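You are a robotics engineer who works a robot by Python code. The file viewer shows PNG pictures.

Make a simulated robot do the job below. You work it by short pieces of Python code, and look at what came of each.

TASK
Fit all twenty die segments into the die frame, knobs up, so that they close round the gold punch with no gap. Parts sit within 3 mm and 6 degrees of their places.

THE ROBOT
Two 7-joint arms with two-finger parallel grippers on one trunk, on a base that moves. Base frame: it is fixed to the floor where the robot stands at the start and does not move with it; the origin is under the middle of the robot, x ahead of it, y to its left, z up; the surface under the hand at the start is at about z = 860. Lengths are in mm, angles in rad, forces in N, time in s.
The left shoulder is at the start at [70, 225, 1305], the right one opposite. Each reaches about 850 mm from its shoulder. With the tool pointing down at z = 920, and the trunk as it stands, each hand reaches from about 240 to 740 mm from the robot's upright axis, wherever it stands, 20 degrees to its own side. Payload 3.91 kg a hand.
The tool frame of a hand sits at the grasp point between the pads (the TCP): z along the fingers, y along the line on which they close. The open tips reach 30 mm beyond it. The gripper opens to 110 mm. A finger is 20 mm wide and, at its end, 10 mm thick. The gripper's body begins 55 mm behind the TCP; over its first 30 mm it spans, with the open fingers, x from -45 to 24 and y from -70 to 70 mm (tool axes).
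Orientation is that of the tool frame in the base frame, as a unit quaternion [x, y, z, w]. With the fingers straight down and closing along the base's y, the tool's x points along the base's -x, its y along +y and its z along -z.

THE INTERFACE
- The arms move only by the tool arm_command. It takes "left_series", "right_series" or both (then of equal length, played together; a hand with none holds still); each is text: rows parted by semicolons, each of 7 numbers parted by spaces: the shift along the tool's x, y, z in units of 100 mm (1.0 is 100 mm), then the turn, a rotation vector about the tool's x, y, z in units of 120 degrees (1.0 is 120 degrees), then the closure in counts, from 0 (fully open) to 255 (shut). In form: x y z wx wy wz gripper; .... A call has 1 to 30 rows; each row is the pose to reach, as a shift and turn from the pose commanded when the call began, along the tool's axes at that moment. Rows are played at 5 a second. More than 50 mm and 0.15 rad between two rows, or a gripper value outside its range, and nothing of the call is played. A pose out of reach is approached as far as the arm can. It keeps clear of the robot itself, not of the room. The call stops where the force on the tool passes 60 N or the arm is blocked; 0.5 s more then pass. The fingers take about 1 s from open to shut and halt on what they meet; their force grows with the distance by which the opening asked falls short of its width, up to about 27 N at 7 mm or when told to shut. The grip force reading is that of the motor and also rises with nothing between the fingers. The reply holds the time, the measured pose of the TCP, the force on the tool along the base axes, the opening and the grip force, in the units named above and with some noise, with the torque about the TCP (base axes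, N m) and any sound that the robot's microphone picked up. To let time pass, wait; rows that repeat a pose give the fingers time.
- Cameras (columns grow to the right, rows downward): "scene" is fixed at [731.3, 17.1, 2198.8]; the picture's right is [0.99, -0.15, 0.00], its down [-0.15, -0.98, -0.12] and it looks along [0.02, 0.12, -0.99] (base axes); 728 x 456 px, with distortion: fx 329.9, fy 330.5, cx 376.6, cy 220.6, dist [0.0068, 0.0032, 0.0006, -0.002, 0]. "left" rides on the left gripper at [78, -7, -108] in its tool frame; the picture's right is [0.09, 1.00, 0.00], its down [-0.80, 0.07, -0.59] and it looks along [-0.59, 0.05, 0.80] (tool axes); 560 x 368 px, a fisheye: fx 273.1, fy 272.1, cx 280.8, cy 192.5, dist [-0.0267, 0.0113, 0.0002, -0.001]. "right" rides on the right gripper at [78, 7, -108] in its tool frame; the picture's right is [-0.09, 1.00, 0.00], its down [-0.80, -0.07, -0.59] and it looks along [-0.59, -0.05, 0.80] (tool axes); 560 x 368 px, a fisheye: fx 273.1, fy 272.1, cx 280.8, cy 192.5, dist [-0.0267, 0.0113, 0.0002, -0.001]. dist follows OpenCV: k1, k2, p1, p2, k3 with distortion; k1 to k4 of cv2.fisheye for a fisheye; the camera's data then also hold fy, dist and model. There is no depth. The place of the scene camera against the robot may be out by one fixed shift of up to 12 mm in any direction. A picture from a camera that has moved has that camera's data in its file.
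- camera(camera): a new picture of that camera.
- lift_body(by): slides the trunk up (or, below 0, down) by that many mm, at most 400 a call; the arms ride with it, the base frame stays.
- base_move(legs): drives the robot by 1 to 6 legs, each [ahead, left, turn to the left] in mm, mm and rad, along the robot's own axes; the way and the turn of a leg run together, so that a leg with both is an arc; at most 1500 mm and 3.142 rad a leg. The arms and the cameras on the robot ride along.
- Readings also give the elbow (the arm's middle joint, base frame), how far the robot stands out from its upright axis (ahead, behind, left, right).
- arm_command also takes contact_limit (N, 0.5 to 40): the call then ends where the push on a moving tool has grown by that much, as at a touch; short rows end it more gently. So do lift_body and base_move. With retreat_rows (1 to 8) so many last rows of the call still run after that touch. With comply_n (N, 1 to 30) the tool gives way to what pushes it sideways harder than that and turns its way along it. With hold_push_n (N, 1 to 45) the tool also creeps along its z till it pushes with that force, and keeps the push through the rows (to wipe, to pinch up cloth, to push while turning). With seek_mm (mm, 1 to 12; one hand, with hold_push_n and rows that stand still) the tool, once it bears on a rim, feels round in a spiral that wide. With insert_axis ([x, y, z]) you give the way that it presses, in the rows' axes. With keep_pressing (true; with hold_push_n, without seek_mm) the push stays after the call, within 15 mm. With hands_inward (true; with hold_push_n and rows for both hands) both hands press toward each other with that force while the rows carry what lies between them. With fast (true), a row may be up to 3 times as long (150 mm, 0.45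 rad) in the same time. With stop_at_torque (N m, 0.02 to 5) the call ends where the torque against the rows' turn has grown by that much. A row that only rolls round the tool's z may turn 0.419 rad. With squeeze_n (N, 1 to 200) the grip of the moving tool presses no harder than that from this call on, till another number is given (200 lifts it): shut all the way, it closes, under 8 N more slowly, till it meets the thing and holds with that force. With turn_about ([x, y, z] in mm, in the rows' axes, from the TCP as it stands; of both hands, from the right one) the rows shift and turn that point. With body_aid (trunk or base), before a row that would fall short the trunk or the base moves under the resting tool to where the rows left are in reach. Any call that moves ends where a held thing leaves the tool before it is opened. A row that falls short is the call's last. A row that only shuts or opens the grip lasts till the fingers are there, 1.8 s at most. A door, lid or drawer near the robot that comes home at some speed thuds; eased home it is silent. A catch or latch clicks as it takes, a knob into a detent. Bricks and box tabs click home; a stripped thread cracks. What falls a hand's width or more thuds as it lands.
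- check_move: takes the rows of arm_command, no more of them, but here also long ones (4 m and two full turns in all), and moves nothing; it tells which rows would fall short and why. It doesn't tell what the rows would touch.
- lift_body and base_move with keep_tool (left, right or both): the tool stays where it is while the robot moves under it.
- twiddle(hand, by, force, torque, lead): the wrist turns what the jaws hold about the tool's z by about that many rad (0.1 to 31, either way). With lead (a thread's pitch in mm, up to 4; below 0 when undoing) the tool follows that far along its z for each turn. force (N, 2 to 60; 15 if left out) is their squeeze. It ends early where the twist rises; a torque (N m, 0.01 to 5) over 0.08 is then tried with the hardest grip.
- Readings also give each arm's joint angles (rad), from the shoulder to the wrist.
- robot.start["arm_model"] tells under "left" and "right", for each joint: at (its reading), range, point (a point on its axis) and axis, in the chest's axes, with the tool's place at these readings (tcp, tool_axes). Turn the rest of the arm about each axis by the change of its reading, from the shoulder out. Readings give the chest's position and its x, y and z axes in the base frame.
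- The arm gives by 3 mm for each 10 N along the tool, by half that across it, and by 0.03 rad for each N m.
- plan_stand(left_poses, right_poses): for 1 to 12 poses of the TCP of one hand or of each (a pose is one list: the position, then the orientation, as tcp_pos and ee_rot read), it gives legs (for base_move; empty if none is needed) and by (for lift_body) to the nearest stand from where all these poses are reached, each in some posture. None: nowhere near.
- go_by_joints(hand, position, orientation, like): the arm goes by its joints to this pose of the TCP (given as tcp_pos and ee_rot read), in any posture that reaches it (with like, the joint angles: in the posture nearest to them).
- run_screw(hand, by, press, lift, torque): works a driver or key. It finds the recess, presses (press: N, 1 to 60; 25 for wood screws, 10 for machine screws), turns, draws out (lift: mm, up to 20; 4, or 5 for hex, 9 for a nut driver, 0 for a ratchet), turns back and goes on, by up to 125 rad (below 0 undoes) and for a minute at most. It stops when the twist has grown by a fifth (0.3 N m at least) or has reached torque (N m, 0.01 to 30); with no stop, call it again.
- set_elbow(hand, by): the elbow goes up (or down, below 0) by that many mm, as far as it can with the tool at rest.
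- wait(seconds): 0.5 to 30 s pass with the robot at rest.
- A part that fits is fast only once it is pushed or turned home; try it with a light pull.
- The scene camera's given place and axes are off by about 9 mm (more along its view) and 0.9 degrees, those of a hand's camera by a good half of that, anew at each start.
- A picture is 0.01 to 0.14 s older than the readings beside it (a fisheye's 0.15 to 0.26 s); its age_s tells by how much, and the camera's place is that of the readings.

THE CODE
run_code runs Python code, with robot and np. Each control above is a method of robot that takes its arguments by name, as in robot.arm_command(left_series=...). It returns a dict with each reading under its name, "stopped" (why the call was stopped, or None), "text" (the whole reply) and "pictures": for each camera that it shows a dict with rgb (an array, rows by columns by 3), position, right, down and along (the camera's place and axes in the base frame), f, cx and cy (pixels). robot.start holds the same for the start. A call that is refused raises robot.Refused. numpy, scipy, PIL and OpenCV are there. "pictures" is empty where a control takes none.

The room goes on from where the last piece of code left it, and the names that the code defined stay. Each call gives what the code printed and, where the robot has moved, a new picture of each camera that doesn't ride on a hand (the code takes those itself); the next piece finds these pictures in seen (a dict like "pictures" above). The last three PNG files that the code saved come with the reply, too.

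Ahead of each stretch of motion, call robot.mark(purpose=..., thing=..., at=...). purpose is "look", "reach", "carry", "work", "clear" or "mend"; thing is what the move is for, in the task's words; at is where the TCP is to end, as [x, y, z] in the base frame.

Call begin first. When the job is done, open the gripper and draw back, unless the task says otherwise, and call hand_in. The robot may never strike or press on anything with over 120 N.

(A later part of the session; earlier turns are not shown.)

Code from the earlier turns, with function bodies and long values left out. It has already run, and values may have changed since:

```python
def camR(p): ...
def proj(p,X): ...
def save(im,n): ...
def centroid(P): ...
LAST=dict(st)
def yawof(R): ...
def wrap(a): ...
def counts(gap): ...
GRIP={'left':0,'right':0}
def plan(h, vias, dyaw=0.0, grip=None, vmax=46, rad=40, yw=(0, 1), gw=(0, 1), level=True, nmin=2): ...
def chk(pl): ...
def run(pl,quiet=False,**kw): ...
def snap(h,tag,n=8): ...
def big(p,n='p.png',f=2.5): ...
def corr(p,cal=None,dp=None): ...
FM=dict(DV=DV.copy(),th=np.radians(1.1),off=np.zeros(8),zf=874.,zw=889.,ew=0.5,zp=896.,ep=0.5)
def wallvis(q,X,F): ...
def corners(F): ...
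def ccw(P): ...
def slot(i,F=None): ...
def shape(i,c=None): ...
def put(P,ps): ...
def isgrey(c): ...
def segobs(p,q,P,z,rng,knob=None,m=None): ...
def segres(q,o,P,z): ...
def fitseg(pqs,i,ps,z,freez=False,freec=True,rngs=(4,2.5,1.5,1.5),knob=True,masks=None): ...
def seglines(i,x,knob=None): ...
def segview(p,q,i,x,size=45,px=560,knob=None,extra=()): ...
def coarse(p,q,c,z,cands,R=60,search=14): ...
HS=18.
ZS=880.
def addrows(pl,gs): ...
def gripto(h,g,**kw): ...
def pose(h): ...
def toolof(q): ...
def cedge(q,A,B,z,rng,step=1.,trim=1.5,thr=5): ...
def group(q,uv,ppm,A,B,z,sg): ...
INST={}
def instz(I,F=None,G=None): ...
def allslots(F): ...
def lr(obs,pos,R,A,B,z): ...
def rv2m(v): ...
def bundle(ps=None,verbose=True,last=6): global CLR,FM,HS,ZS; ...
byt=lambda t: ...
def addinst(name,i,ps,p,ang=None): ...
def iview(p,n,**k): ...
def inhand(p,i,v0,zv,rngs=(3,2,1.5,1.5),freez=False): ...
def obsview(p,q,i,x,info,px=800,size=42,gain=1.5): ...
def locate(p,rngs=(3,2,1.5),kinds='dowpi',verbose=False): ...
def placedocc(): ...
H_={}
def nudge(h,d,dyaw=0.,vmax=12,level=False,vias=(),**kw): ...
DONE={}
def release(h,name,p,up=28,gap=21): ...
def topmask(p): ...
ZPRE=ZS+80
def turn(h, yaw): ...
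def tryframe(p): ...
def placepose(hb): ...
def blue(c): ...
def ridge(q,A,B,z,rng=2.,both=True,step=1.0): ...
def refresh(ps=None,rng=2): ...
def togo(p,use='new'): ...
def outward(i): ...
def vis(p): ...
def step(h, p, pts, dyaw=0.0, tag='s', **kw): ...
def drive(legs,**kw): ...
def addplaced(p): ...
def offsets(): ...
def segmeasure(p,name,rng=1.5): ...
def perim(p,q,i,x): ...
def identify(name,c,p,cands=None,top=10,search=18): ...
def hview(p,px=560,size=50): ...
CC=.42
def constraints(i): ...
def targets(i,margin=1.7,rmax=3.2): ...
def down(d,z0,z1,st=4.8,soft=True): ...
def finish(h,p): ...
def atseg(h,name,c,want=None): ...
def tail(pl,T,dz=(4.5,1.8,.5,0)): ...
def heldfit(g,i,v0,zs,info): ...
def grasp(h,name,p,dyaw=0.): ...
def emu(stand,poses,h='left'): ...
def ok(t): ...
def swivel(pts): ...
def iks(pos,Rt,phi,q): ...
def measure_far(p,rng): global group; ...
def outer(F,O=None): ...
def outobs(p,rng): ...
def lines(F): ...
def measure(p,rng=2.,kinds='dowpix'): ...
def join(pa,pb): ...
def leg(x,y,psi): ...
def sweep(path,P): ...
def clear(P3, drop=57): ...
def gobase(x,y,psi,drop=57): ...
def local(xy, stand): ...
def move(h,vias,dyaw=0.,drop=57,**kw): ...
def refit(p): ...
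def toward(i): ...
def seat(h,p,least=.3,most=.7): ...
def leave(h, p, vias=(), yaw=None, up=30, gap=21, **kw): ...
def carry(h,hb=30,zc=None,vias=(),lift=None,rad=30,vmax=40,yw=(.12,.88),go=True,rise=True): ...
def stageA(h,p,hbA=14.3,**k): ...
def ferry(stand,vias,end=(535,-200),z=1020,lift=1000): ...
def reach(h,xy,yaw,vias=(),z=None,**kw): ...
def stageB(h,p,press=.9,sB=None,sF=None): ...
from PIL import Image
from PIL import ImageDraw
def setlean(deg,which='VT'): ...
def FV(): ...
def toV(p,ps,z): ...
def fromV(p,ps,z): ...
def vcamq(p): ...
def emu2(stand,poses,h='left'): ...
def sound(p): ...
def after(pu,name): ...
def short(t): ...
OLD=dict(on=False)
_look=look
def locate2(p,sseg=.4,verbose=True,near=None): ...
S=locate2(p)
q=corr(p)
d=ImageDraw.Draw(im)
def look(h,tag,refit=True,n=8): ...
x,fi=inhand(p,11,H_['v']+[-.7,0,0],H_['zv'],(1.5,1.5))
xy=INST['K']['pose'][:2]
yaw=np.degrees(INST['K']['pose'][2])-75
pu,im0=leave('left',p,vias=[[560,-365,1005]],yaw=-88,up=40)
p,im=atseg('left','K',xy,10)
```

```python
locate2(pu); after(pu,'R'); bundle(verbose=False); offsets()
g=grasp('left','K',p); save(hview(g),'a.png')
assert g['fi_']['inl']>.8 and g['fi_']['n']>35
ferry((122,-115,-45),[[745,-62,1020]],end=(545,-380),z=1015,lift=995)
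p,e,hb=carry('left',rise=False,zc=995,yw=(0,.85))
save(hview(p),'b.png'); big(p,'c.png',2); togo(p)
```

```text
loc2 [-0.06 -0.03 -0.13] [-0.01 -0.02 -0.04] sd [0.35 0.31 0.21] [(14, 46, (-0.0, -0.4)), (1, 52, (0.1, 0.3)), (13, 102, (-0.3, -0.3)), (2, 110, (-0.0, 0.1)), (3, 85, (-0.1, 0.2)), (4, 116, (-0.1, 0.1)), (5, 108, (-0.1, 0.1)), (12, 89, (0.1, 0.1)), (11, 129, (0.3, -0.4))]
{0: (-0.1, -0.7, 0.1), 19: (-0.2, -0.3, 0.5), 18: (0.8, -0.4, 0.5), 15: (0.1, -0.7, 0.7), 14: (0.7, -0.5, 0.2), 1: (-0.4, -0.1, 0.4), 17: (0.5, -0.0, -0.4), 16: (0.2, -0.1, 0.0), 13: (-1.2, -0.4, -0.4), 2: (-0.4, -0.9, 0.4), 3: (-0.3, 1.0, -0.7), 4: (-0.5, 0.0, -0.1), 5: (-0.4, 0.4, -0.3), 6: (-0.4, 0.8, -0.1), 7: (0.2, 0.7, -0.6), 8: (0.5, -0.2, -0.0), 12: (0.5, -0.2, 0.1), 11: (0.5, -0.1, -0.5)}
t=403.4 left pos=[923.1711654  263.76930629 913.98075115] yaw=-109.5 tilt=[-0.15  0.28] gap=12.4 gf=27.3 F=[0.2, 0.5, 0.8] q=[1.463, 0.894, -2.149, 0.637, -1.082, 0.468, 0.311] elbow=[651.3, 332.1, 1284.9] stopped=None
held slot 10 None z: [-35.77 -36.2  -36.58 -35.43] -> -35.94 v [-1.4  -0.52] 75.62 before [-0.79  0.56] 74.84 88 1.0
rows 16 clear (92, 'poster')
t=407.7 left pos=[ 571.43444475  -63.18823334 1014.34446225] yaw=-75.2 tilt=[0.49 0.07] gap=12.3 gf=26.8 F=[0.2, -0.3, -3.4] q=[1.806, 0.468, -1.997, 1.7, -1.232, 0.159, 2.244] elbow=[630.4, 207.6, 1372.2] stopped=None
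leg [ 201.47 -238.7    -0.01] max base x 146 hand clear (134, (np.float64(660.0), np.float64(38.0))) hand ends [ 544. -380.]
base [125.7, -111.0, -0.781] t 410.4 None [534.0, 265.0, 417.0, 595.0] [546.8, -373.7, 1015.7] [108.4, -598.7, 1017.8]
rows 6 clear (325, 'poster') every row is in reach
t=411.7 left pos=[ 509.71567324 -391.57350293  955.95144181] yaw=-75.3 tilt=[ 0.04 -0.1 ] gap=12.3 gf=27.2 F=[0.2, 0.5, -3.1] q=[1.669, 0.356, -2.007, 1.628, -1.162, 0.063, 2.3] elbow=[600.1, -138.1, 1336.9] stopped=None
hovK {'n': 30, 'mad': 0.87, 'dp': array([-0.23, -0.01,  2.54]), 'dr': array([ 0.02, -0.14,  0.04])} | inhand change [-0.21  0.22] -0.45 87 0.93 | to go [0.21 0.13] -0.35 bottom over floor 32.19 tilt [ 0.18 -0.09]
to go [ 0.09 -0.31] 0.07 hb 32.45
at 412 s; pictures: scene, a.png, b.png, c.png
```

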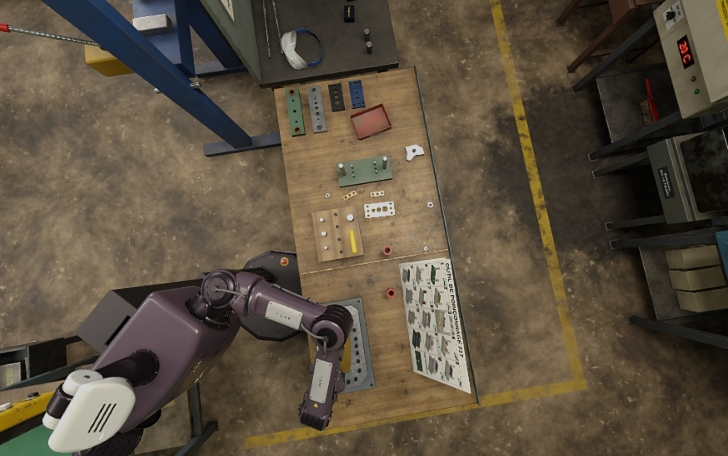

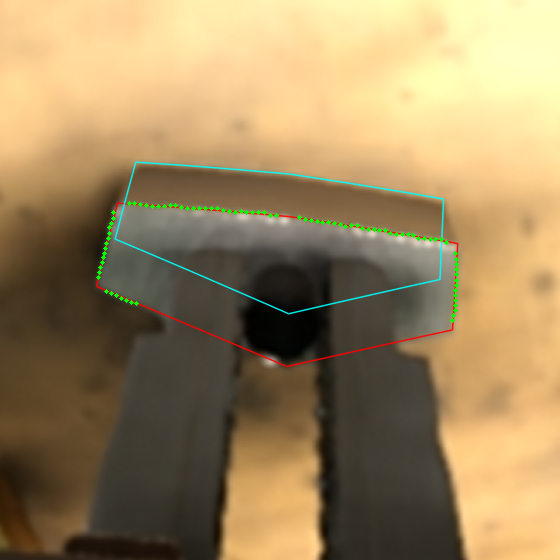

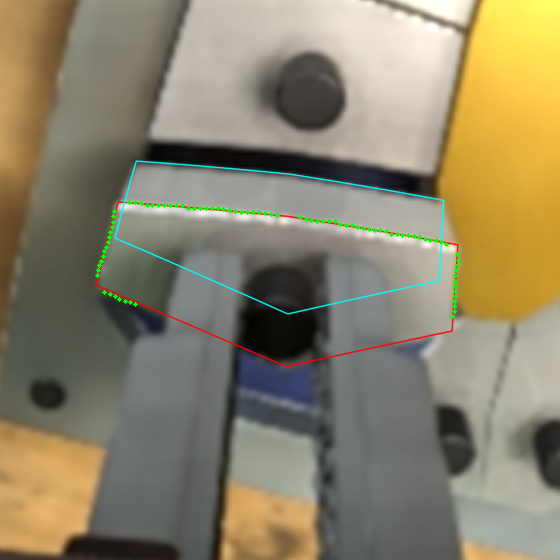

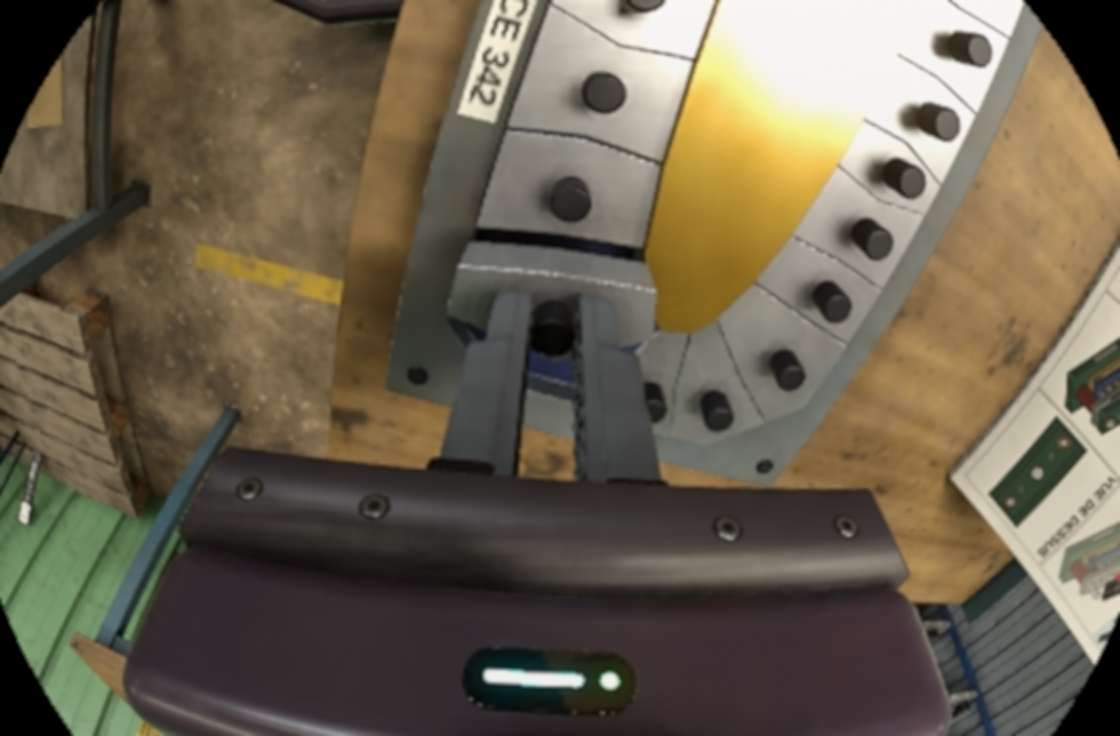

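```python
H_['v']=(H_['v']*.6+p['x_'][:3]*.4); OLD['on']=True; p['x_'][:3]=H_['v']
locate2(p)
p,e,hb=seat('left',p,least=.6,most=.8)
save(hview(p),'h.png'); big(p,'a.png',2)
```

```text
loc2 [ 0.05  0.15 -0.02] [-0.02  0.01 -0.01] sd [0.24 0.29 0.21] [(13, 39, (-0.3, 0.2)), (2, 87, (-0.1, -0.1)), (3, 70, (-0.1, 0.0)), (4, 114, (-0.1, -0.1)), (5, 114, (-0.1, -0.1)), (6, 152, (-0.2, -0.1)), (7, 107, (0.3, -0.1)), (8, 23, (-0.2, -0.1)), (12, 124, (-0.0, -0.0)), (11, 85, (0.0, -0.2))]
slot 10 A [-0.8 -1.5] margin 1.71 sB 0.25 sF -0.15 t [ 0.36 -0.93] [('n', 0.37), ('n', 0.63)]
to go [ 0.17 -0.25] -0.19 hb 32.45
   lead [-0.54 -0.27]
aK {'n': 27, 'mad': 0.6, 'dp': array([-2.37, -0.44,  0.39]), 'dr': array([ 0.02, -0.02,  0.02])} | inhand change [-0.1   0.15] -0.4 85 0.96 | to go [1.55 1.73] 0.35 bottom over floor 11.91 tilt [0.18 0.02]
   asked [ -1.17  -2.02 -18.15] -0.19 got [ -1.38  -1.93 -20.6 ] -0.52 F [-0.2, 0.3, -2.9] T [-0.01, 0.01, 0.02] t 413.4 
to go [1.55 1.67] 0.33 hb 11.85
at 413 s; pictures: scene, h.png, a.png
```

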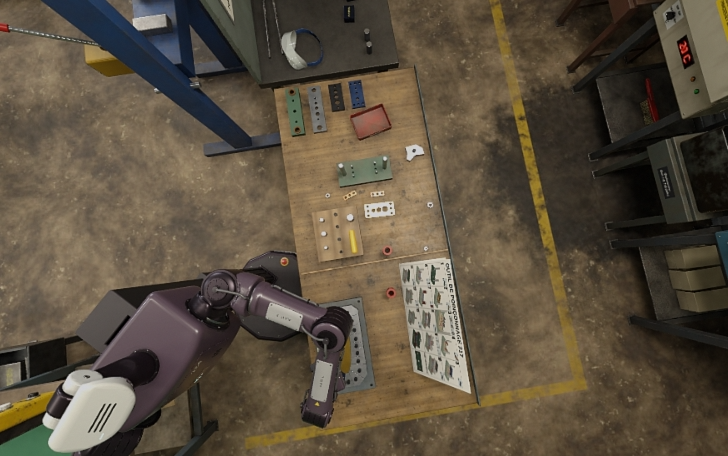

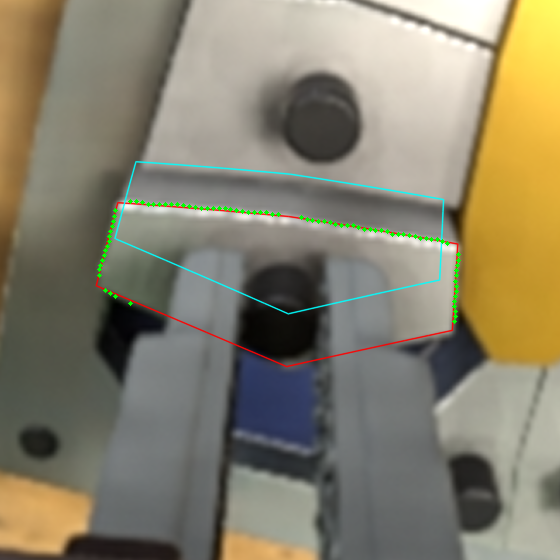

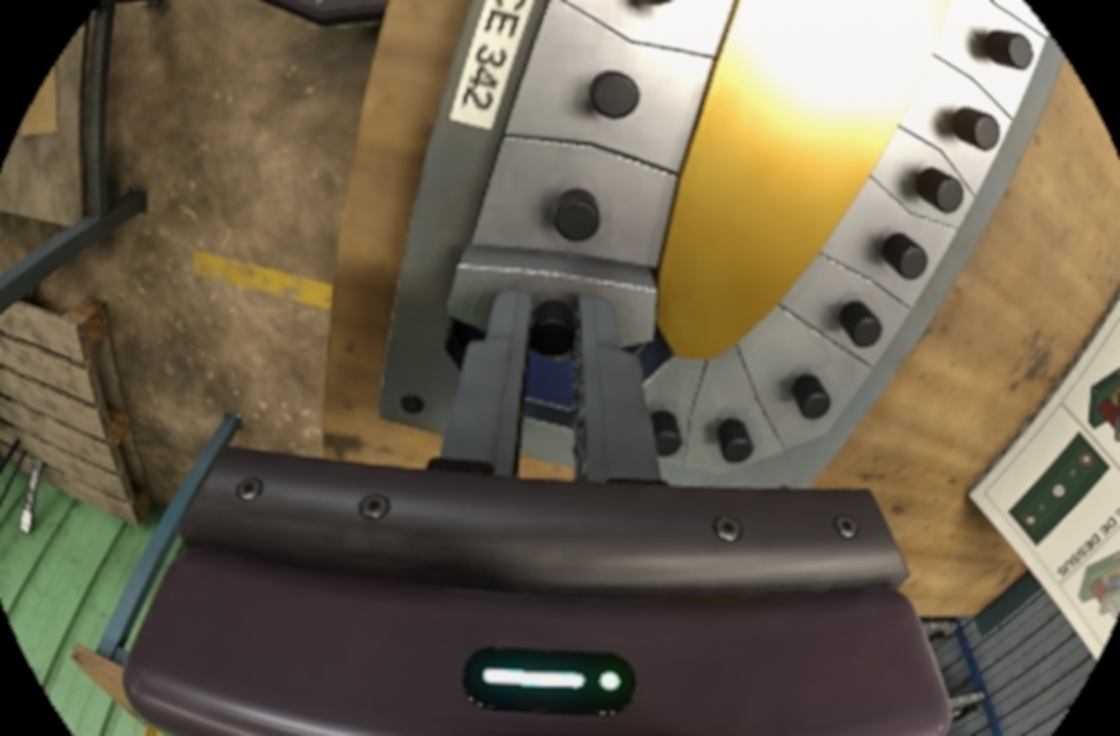

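```python
dA,n,t,sB,sF=targets(10); e,hb=togo(p)
dB=e[:2]-(CC+.9)*n+0.*t; dF=e[:2]-(CC+.45)*n-.7*t
p,r=step('left',p,[[*(dB*.7),.4],[*dB,.5],[*dB,.1],[*dB,-1.6],[*dB,7.5-hb],[*dF,3.6-hb],[*dF,.3-hb],[*dF,-1.6-hb],[*dF,-2.3-hb]],e[2],tag='b',contact_limit=7)
e,hb=togo(p); save(hview(p),'h.png'); big(p,'a.png',2)
```

```text
slot 10 A [-0.8 -1.5] margin 1.71 sB 0.25 sF -0.15 t [ 0.36 -0.93] [('n', 0.37), ('n', 0.63)]
to go [1.55 1.67] 0.33 hb 11.85
bK {'n': 31, 'mad': 0.45, 'dp': array([-1.44, -0.2 , -0.64]), 'dr': array([ 0.05, -0.08,  0.04])} | inhand change [ 0.36 -0.05] 0.44 83 0.89 | to go [ 0.01 -0.41] -0.05 bottom over floor -1.07 tilt [ 0.1  -0.05]
   asked [  2.11   2.64 -14.15] 0.33 got [  1.58   2.07 -13.03] 0.41 F [-1.7, -2.1, 1.4] T [-0.04, 0.06, -0.06] t 415.5 
to go [-0.03 -0.4 ] -0.08 hb -1.18
at 416 s; pictures: scene, h.png, a.png
```

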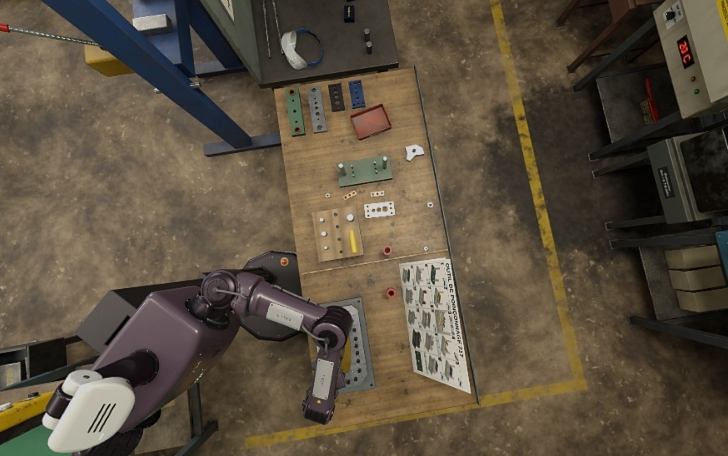

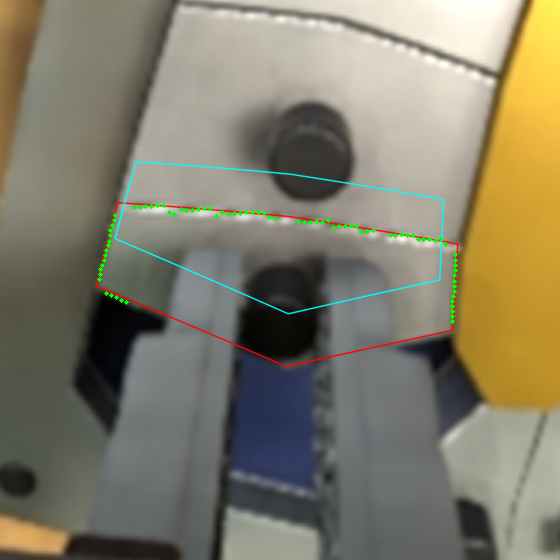

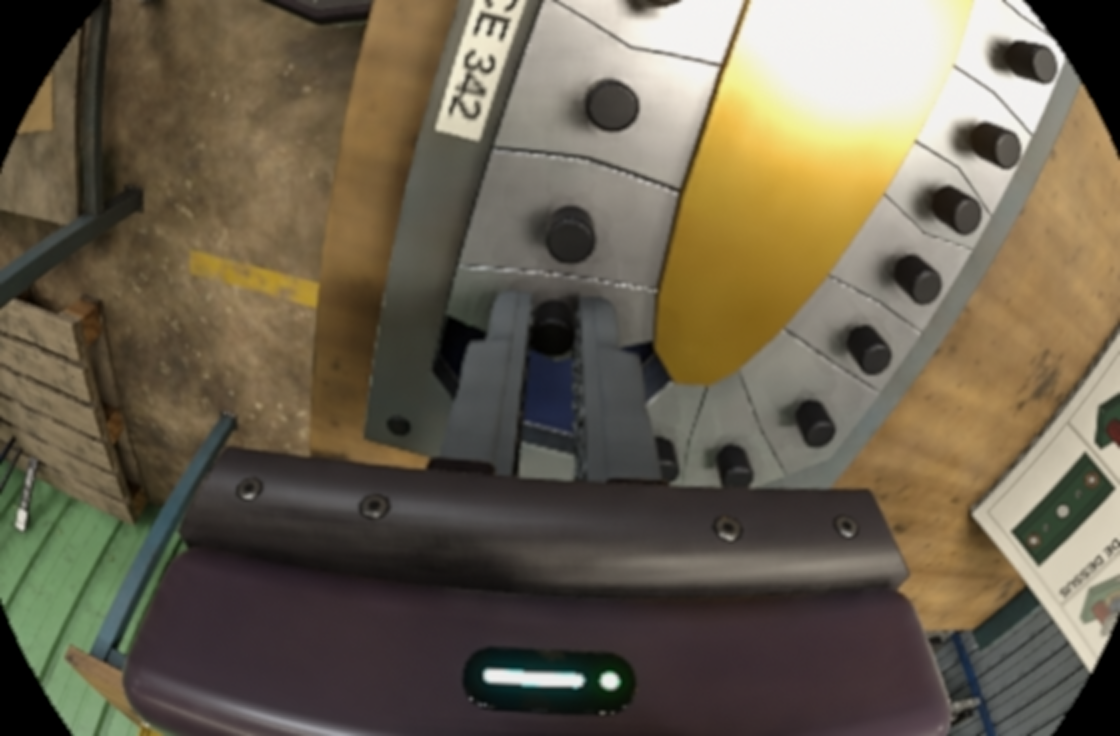

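```python
xy=INST['D']['pose'][:2]; yaw=np.degrees(INST['D']['pose'][2])-157; print(xy,yaw)
for st in[(151,385,-49),(140,378,-48),(140,395,-49),(135,375,-49),(158,375,-50),(151,370,-48),(137,362,-48)]:
    print(st,short(emu(st+(0,),[(575,190,1020,-60),(720,255,1020,-30),(915,320,1015,10),(*xy,990,yaw),(xy[0]+4,xy[1],958,yaw),(xy[0]+4,xy[1],914,yaw),(*xy,1000,yaw),(915,310,1020,0)])))
```

```text
[956.48683522 425.66331197] 29.448428050739807
(151, 385, -49) ok
(140, 378, -48) row 6 (row 6: joint 3 at its end (1 is at the shoulder); short by 11.0 mm and 0.0 rad; anoth
(140, 395, -49) row 6 (row 6: joint 3 at its end (1 is at the shoulder); short by 22.0 mm and 0.0 rad; anoth
(135, 375, -49) row 6 (row 6: joint 3 at its end (1 is at the shoulder); short by 39.0 mm and 0.0 rad; anoth
(158, 375, -50) ok
(151, 370, -48) ok
(137, 362, -48) row 6 (row 6: joint 3 at its end (1 is at the shoulder); short by 22.0 mm and 0.0 rad; anoth
at 416 s; pictures: scene
```

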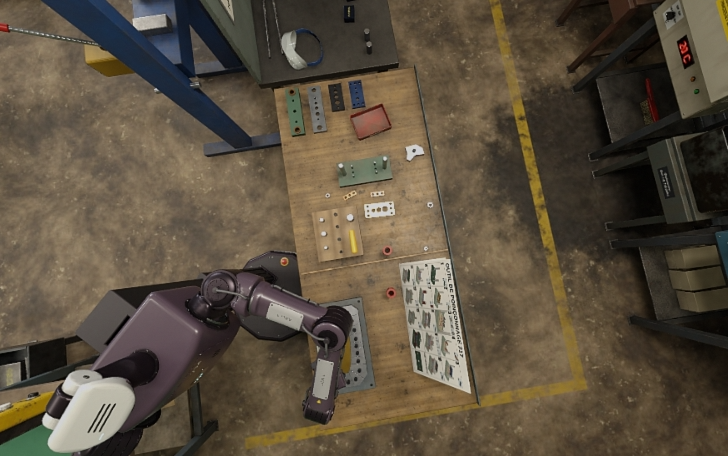

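```python
OLD['on']=False; p['fi_']['inl']=0; H_['zv']+=.7; H_['v'][0]-=.3
pu,im0=leave('left',p,vias=[[535,-335,1015]],yaw=-76,up=40)
save(im0,'b.png')
robot.mark(purpose='reach',thing='die segment',at=[float(xy[0]),float(xy[1]),float(ZS+36)])
gobase(153,375,-49,drop=32)
print(short(emu((LAST['robot x, y, heading'][0],LAST['robot x, y, heading'][1],np.degrees(LAST['robot x, y, heading'][2]),0),[(720,255,1020,-40),(915,320,1015,10),(*xy,990,yaw),(xy[0]+3,xy[1],958,yaw),(xy[0]+3,xy[1],914,yaw)])))
V=[[590,215,1020],[935,305,1015],[xy[0],xy[1]-10,995]]
pl=plan('left',V+[[xy[0],xy[1],963]],np.radians(yaw)-yawof(pose('left')[1]),rad=55,yw=(.05,.92)); D=np.vstack([np.linspace(a,b,5) for a,b in zip(np.vstack([pl['p0'],pl['P'][:-1]]),pl['P'])])
print(len(pl['P']),clear(D,32),chk(pl),np.degrees(turn('left',yaw)))
```

```text
released K {'n': 31, 'mad': 0.23, 'dp': array([-0.37,  0.08, -1.69]), 'dr': array([0.05, 0.08, 0.03])} held at [-0.05  0.69] now [ 0.43 -0.32] -0.13 58 0.84 gap 21.3 None
leg [-335.98  352.24   -0.07] max base x 153 hand clear (115, (np.float64(660.0), np.float64(38.0))) hand ends [545. 121.]
base [144.1, 379.6, -0.86] t 422.0 None [498.0, 265.0, 448.0, 594.0] [535.6, 122.3, 1014.9] [89.0, -105.9, 1017.9]
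ok
18 (93, (np.float64(660.0), np.float64(38.0))) every row is in reach -250.03072283980543
at 422 s; pictures: scene, b.png
```

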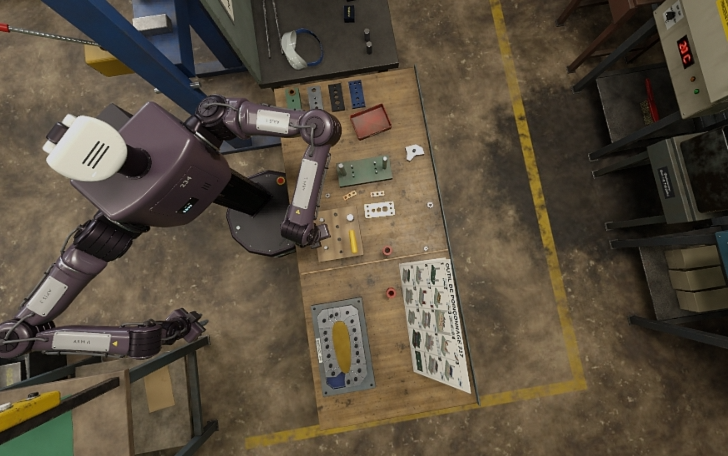

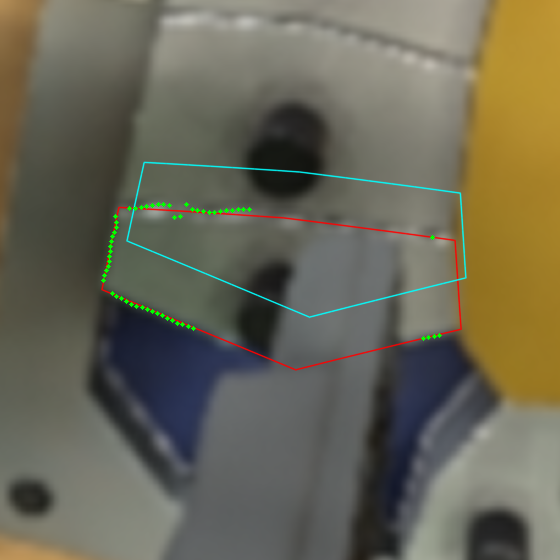

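```python
pl=plan('left',V+[[xy[0],xy[1],ZPRE+5]],np.radians(yaw)-yawof(pose('left')[1]),grip=counts(34),gw=(.1,.8),rad=55,yw=(.05,.92)); tail(pl,[xy[0],xy[1],ZPRE],(1.2,0))
t=chk(pl); assert t=='every row is in reach',t
r=run(pl); assert not r['stopped']
p,im=atseg('left','D',xy,9); big(p,'a.png',2)
```

```text
t=426.6 left pos=[958.40393125 426.66935564 956.80138356] yaw=29.3 tilt=[-0.07 -0.03] gap=34.3 gf=0.1 F=[0.3, -0.2, -0.4] q=[1.44, 0.805, -2.281, 0.276, -1.18, 0.731, 2.602] elbow=[661.2, 442.1, 1272.7] stopped=None
D [(0.94, 9, 185, 2603, 0.15), (0.24, 9, 289, 1577, 0.36), (0.09, 9, 34, 1943, 0.57)] [958.7 425. ]
at 427 s; pictures: scene, q.png, a.png
```

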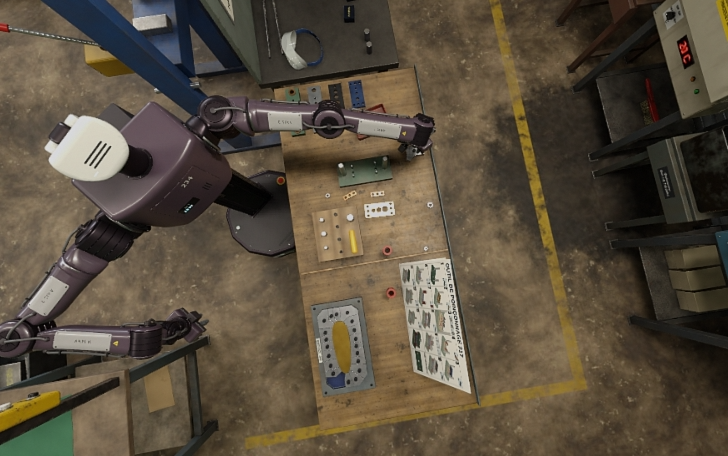

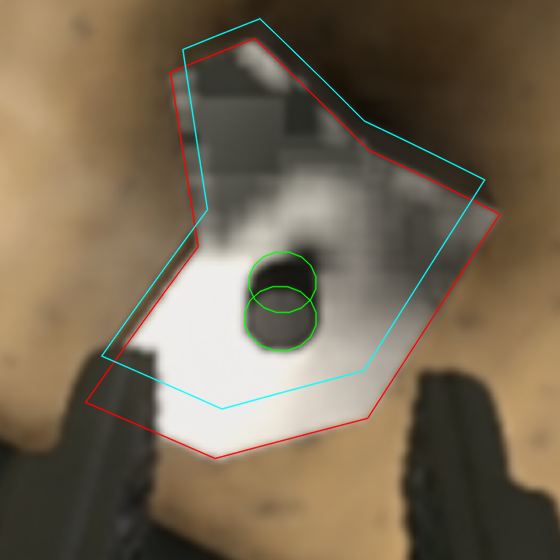

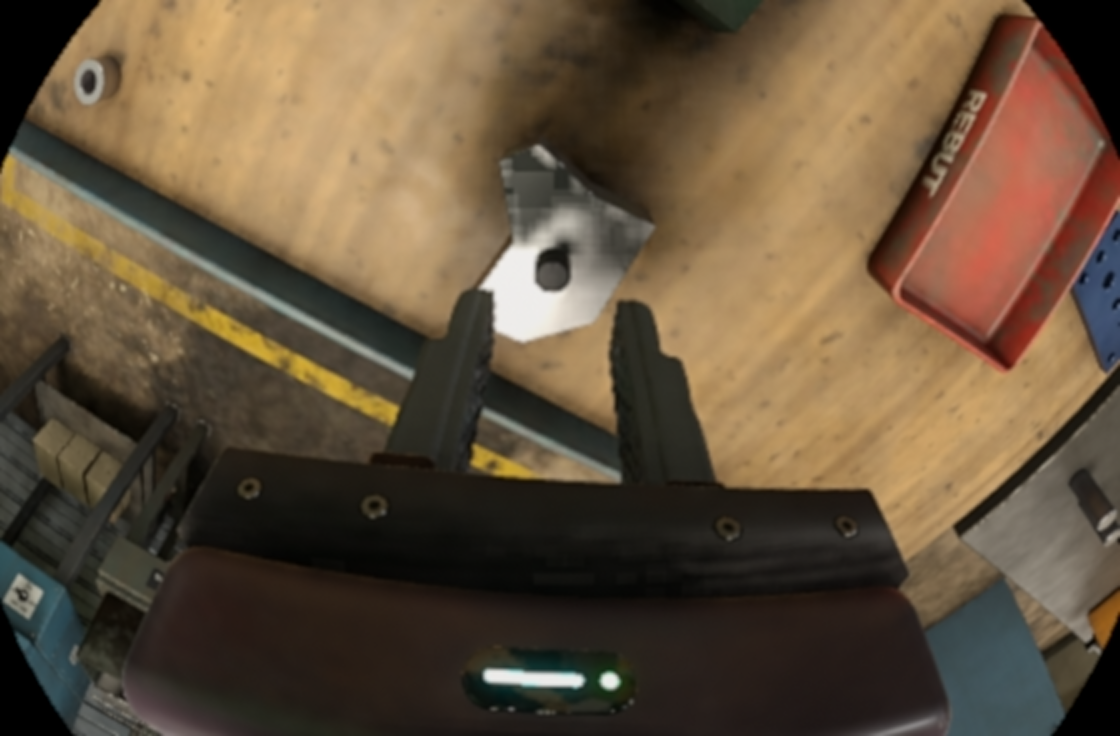

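```python
pu.pop('sobs',None)
g=grasp('left','D',p); save(hview(g,560,60),'a.png'); print(LAST['left_ft_force'],placepose(0))
```

```text
t=429.4 left pos=[956.44885498 424.68381233 914.05579614] yaw=29.3 tilt=[-0.14  0.02] gap=12.6 gf=26.8 F=[0.8, 0.4, -0.3] q=[1.326, 0.761, -2.354, 0.239, -1.005, 0.833, 2.754] elbow=[653.8, 435.0, 1244.2] stopped=None
held slot 9 None z: [-35.83 -36.2  -35.28 -35.77] -> -35.78 v [-0.2 -0.1] 157.3 before [ 2.2 -0.9] 156.47 123 0.92
[0.8, 0.4, -0.3] (array([ 516.66627409, -424.35710189,  926.17878581]), np.float64(-157.30366153910987))
at 429 s; pictures: scene, a.png
```

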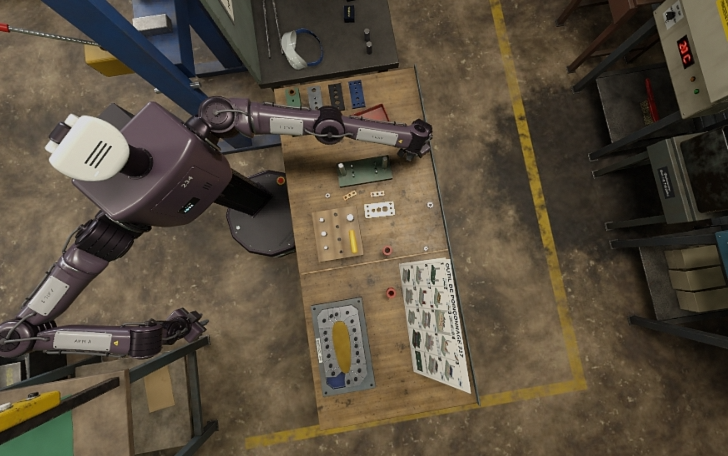

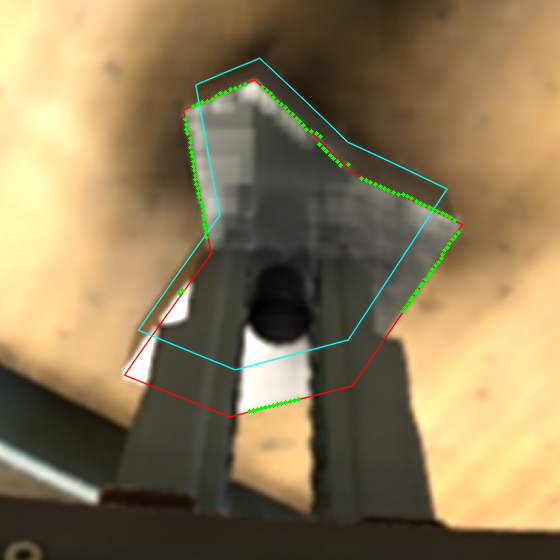

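```python
ferry((122,-125,-45),[[945,295,1025],[590,215,1025]],end=(530,-385),z=1020,lift=1000)
p,e,hb=carry('left',rise=False,zc=995,yw=(0,.85))
save(hview(p,560,60),'b.png'); big(p,'c.png',2); togo(p); locate2(p); togo(p)
```

```text
rows 29 clear (92, (np.float64(660.0), np.float64(38.0)))
t=436.4 left pos=[ 529.81356275   89.80456677 1019.5746779 ] yaw=-161.5 tilt=[-0.3   0.19] gap=12.6 gf=26.8 F=[1.1, -0.1, -5.7] q=[1.895, 0.449, -2.087, 1.772, -1.15, 0.216, 0.909] elbow=[622.4, 343.6, 1395.3] stopped=None
leg [ 354.92 -359.68    0.07] max base x 144 hand clear (130, (np.float64(660.0), np.float64(38.0))) hand ends [ 528. -385.]
base [119.6, -125.7, -0.79] t 439.9 None [531.0, 265.0, 412.0, 595.0] [523.8, -385.4, 1020.9] [100.2, -615.6, 1018.2]
rows 6 clear (325, 'poster') every row is in reach
t=441.5 left pos=[ 517.10765237 -424.25314533  955.79776976] yaw=-157.0 tilt=[-0.01 -0.14] gap=12.6 gf=27.2 F=[-0.5, -0.3, -5.6] q=[1.737, 0.298, -2.117, 1.567, -1.07, 0.155, 0.883] elbow=[587.3, -173.5, 1354.4] stopped=None
hovD {'n': 28, 'mad': 0.61, 'dp': array([-0.83, -0.51,  0.13]), 'dr': array([-0.01,  0.07,  0.01])} | inhand change [ 0.02 -0.46] -0.23 90 0.98 | to go [0.58 0.53] -0.29 bottom over floor 29.85 tilt [-0.08 -0.14]
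to go [0.73 0.13] -0.04 hb 29.92
   loc2 [0.   0.01 0.02] [-0. -0. -0.] sd [0.26 0.3  0.21] [(14, 53, (-0.2, 0.1)), (13, 82, (-0.3, -0.3)), (5, 12, (0.1, 0.3)), (6, 73, (0.4, 0.1)), (7, 148, (0.1, 0.1)), (8, 73, (-0.2, 0.2)), (12, 124, (-0.2, 0.0)), (11, 128, (-0.1, -0.2)), (10, 65, (0.2, 0.3))]
to go [0.73 0.12] -0.04 hb 29.93
at 441 s; pictures: scene, b.png, c.png
```

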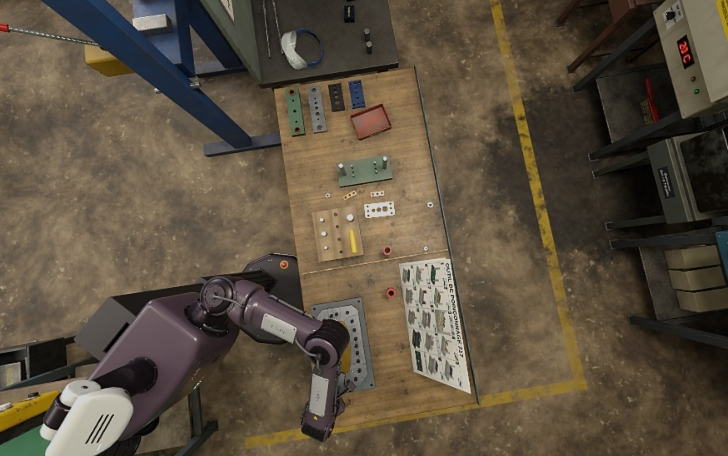

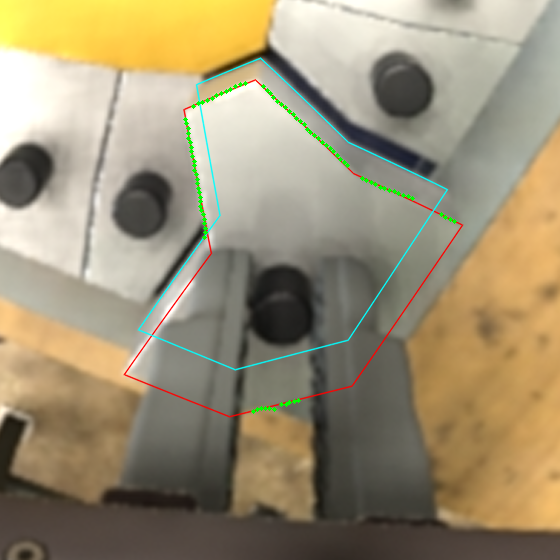

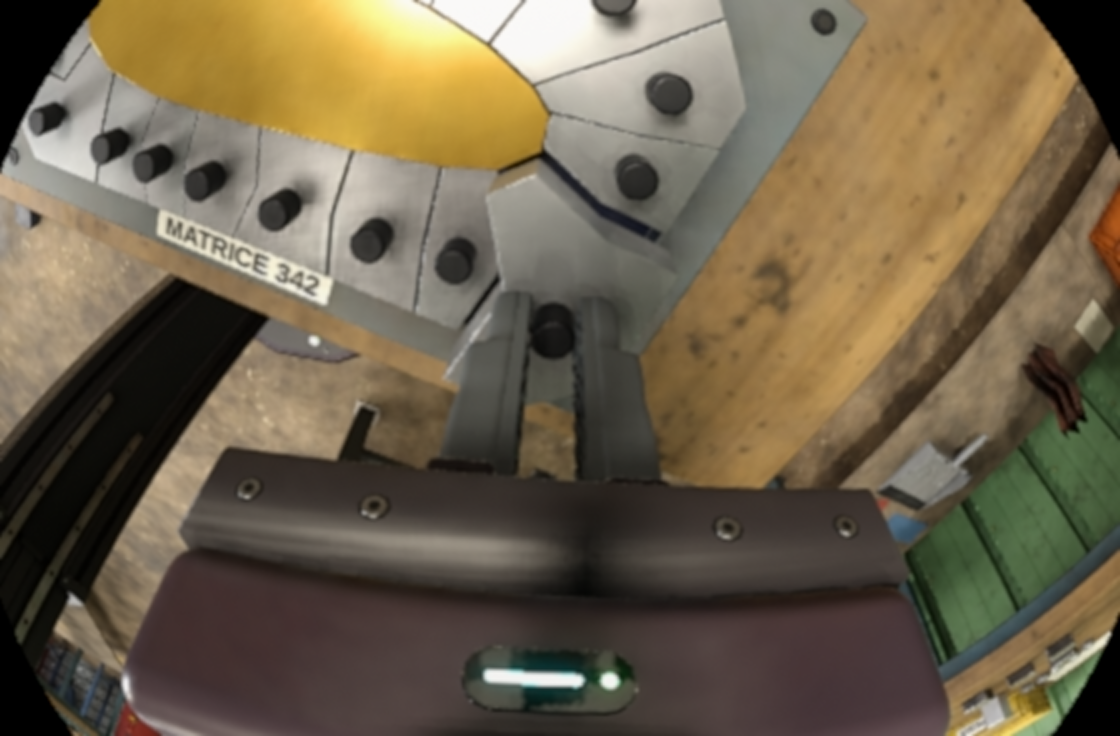

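```python
for n in('fK','fI'):
    I=INST[n]; x,fi=fitseg([(p,corr(p))],I['slot'],I['pose'],FM['zf']+HS,freec=False,rngs=(1.5,1.5),masks=[topmask(p)])
    print(n,(I['pose'][:2]-centroid(slot(I['slot']))).round(2),np.degrees(I['pose'][2]).round(2),'->',(x[:2]-centroid(slot(I['slot']))).round(2),np.degrees(wrap(x[2])).round(2),fi['n'],fi['inl'])
print(constraints(9))
H_['v']=(H_['v']+p['x_'][:3])/2; OLD['on']=True; p['x_'][:3]=H_['v']
p,r=stageA('left',p,hbA=14.8,margin=2.0,rmax=3.9)
e,hb=togo(p); save(hview(p,560,60),'h.png'); big(p,'c.png',2)
```

```text
fK [-0.05  0.69] 0.08 -> [0.35 1.13] -0.3 63 1.0
fI [ 0.46 -0.17] -0.02 -> [0.11 0.16] -0.16 76 1.0
[('n', array([-0.56728268,  0.82352314]), np.float64(1.4321162315015838)), ('n', array([0.1369805 , 0.99057374]), np.float64(1.4740645266066)), ('w', array([-0.99994779, -0.01021884]), 0.42), ('w', array([-0.69984405, -0.71429567]), 0.42), ('w', array([ 0.01021884, -0.99994779]), 0.42), ('n', array([0.99903646, 0.04388786]), np.float64(1.2873980642365015)), ('n', array([ 0.95196973, -0.30619215]), np.float64(1.3304222698558628)), ('p', array([0.6427126 , 0.76610737]), 0.42)]
slot 9 A [-1.3 -1.6] margin 2.01 sB 0.1 sF -0.1 t [ 0.77 -0.64] [('n', 1.43), ('n', 1.47), ('n', 1.29), ('n', 1.33)]
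to go [0.63 0.33] -0.16 hb 29.93
   lead [-0.11 -0.58]
aD {'n': 29, 'mad': 0.64, 'dp': array([-0.02,  0.69, -0.87]), 'dr': array([ 0.03,  0.05, -0.  ])} | inhand change [-0.13 -0.23] -0.22 100 1.0 | to go [1.2  1.19] 0.34 bottom over floor 16.05 tilt [-0.08  0.01]
   asked [ -0.78  -1.85 -15.13] -0.16 got [ -0.57  -0.82 -13.79] -0.51 F [-0.5, -0.5, -5.3] T [0.0, 0.0, -0.03] t 442.8 
to go [1.2  1.14] 0.35 hb 16.14
at 443 s; pictures: scene, h.png, c.png
```

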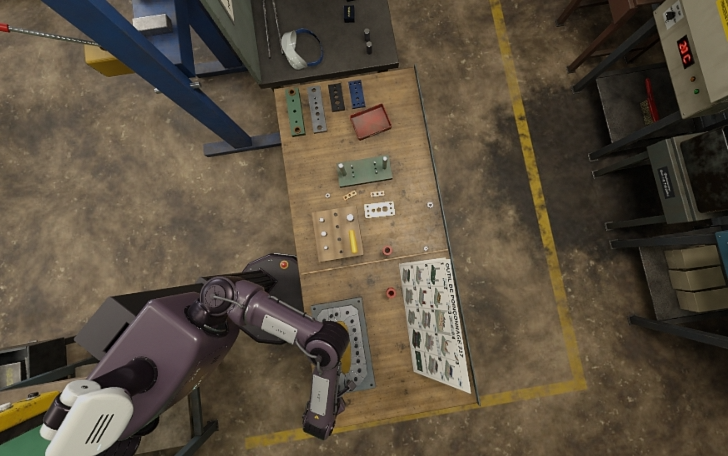

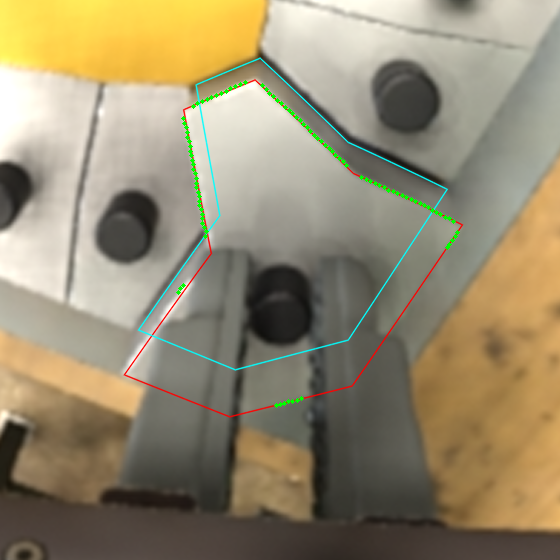

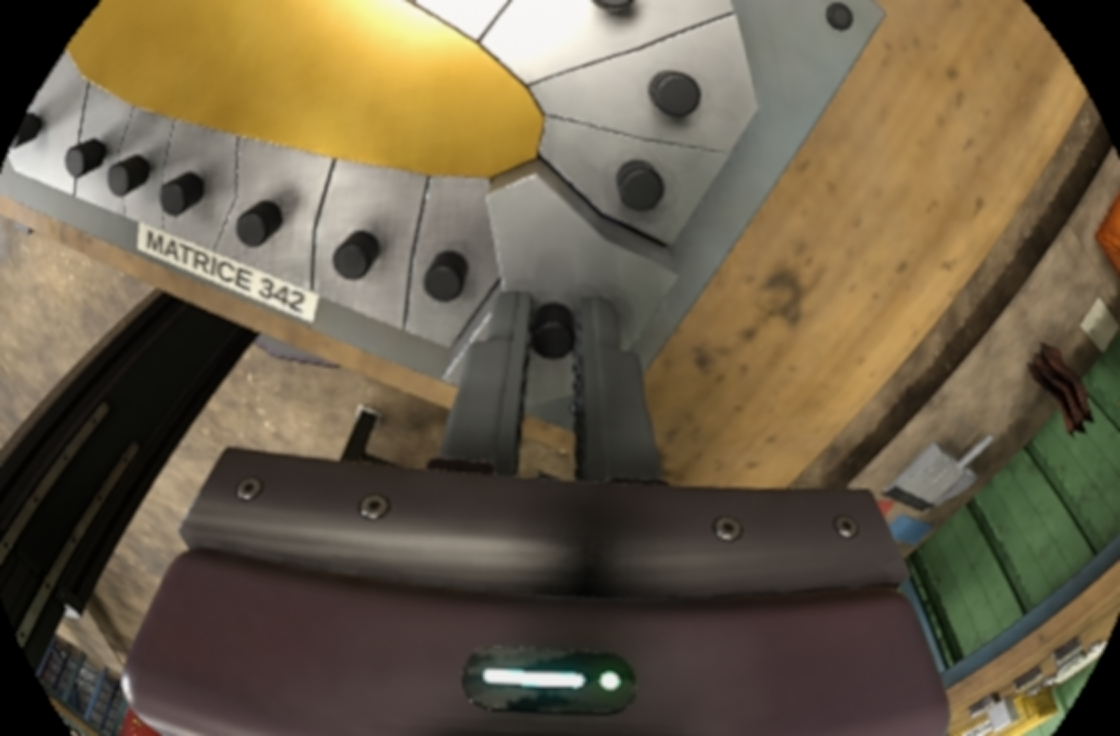

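```python
p,r=stageB('left',p,press=.9,sB=0.,sF=0.)
e,hb=togo(p); save(hview(p,560,60),'h.png'); big(p,'c.png',2)
```

```text
slot 9 A [-0.8 -1. ] margin 1.7 sB 0.1 sF -0.1 t [ 0.77 -0.64] [('n', 1.43), ('n', 1.47), ('n', 1.29), ('n', 1.33)]
to go [1.2  1.14] 0.35 hb 16.14
bD {'n': 31, 'mad': 0.78, 'dp': array([-0.26, -0.44, -1.14]), 'dr': array([ 0.03,  0.08, -0.03])} | inhand change [ 0.33 -0.11] -0.08 110 0.95 | to go [-0.    0.81] -0.09 bottom over floor -1.01 tilt [-0.14 -0.06]
   asked [  1.75   1.81 -18.34] 0.35 got [  1.26   0.27 -17.14] 0.43 F [-1.8, -1.3, -1.1] T [0.01, 0.0, 0.0] t 444.8 
to go [-0.07  0.88] -0.08 hb -1.0
at 445 s; pictures: scene, h.png, c.png
```

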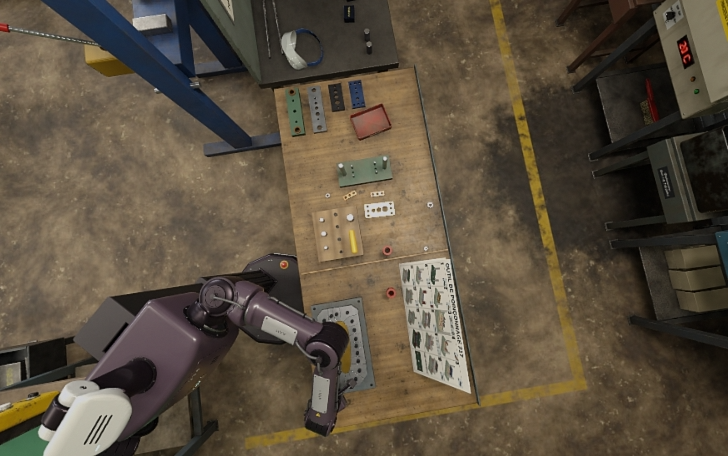

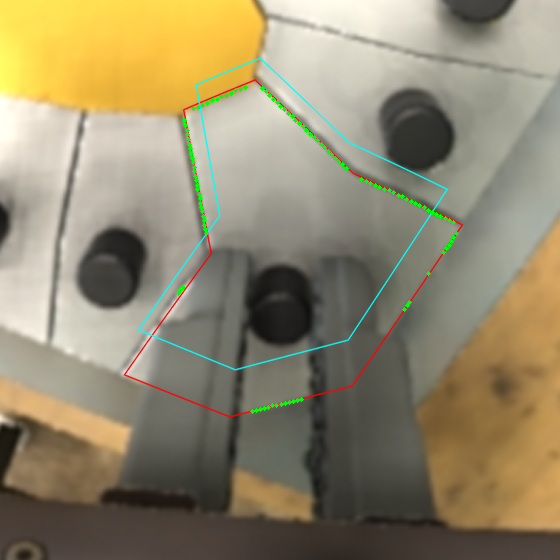

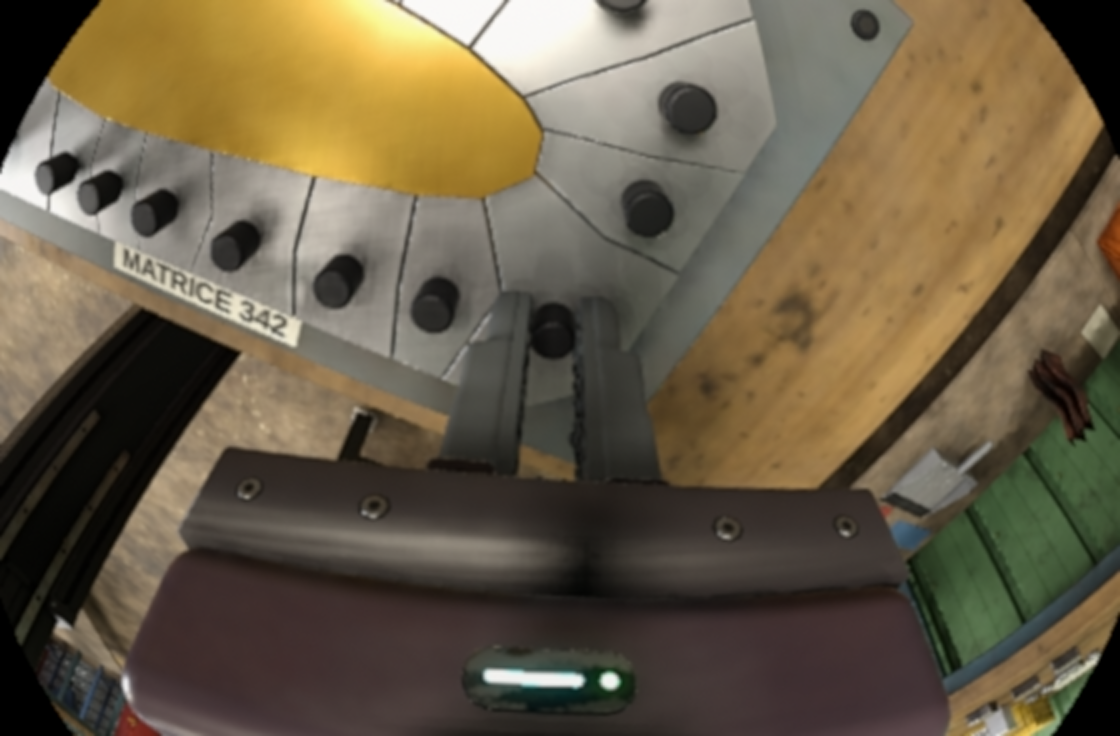

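```python
OLD['on']=False
w,z=vis(p); INST['fD']=dict(slot=9,pose=np.r_[w[:2],wrap(w[2])],where='frame'); DONE[9]='D'
p0=pose('left')[0]; W=[p0+[0,0,45],np.array([560,-305,1095.])]
robot.mark(purpose='clear',thing='die segment',at=[float(v) for v in W[-1]])
GRIP['left']=counts(21)
pl=plan('left',W,turn('left',-180),grip=0,gw=(.25,.9),yw=(.2,1),rad=16,vmax=34)
t=chk(pl); print(t); assert t=='every row is in reach'
for k,v in(('P',pl['p0'][None]),('yaw',np.zeros(1)),('tilt',np.zeros((1,3))),('g',np.array([counts(21)]))): pl[k]=np.concatenate([v,pl[k]])
print(pl['g'],pl['P'][:,2].round())
r=run(pl); H_.clear()
pf=snap('left','final',12); big(pf,'c.png',2.5)
```

```text
every row is in reach
[206 206 206 206 171 127  83  39   1   0   0] [ 926.  932.  949.  974.  997. 1018. 1039. 1061. 1079. 1091. 1095.]
t=448.8 left pos=[ 559.19941203 -304.78597511 1093.84060816] yaw=179.9 tilt=[-0.05  0.22] gap=109.0 gf=0.0 F=[0.1, -0.1, -0.3] q=[2.162, 0.735, -2.152, 2.012, -1.244, 0.318, 0.417] elbow=[601.4, -28.1, 1437.5] stopped=None
at 449 s; pictures: scene, c.png
```

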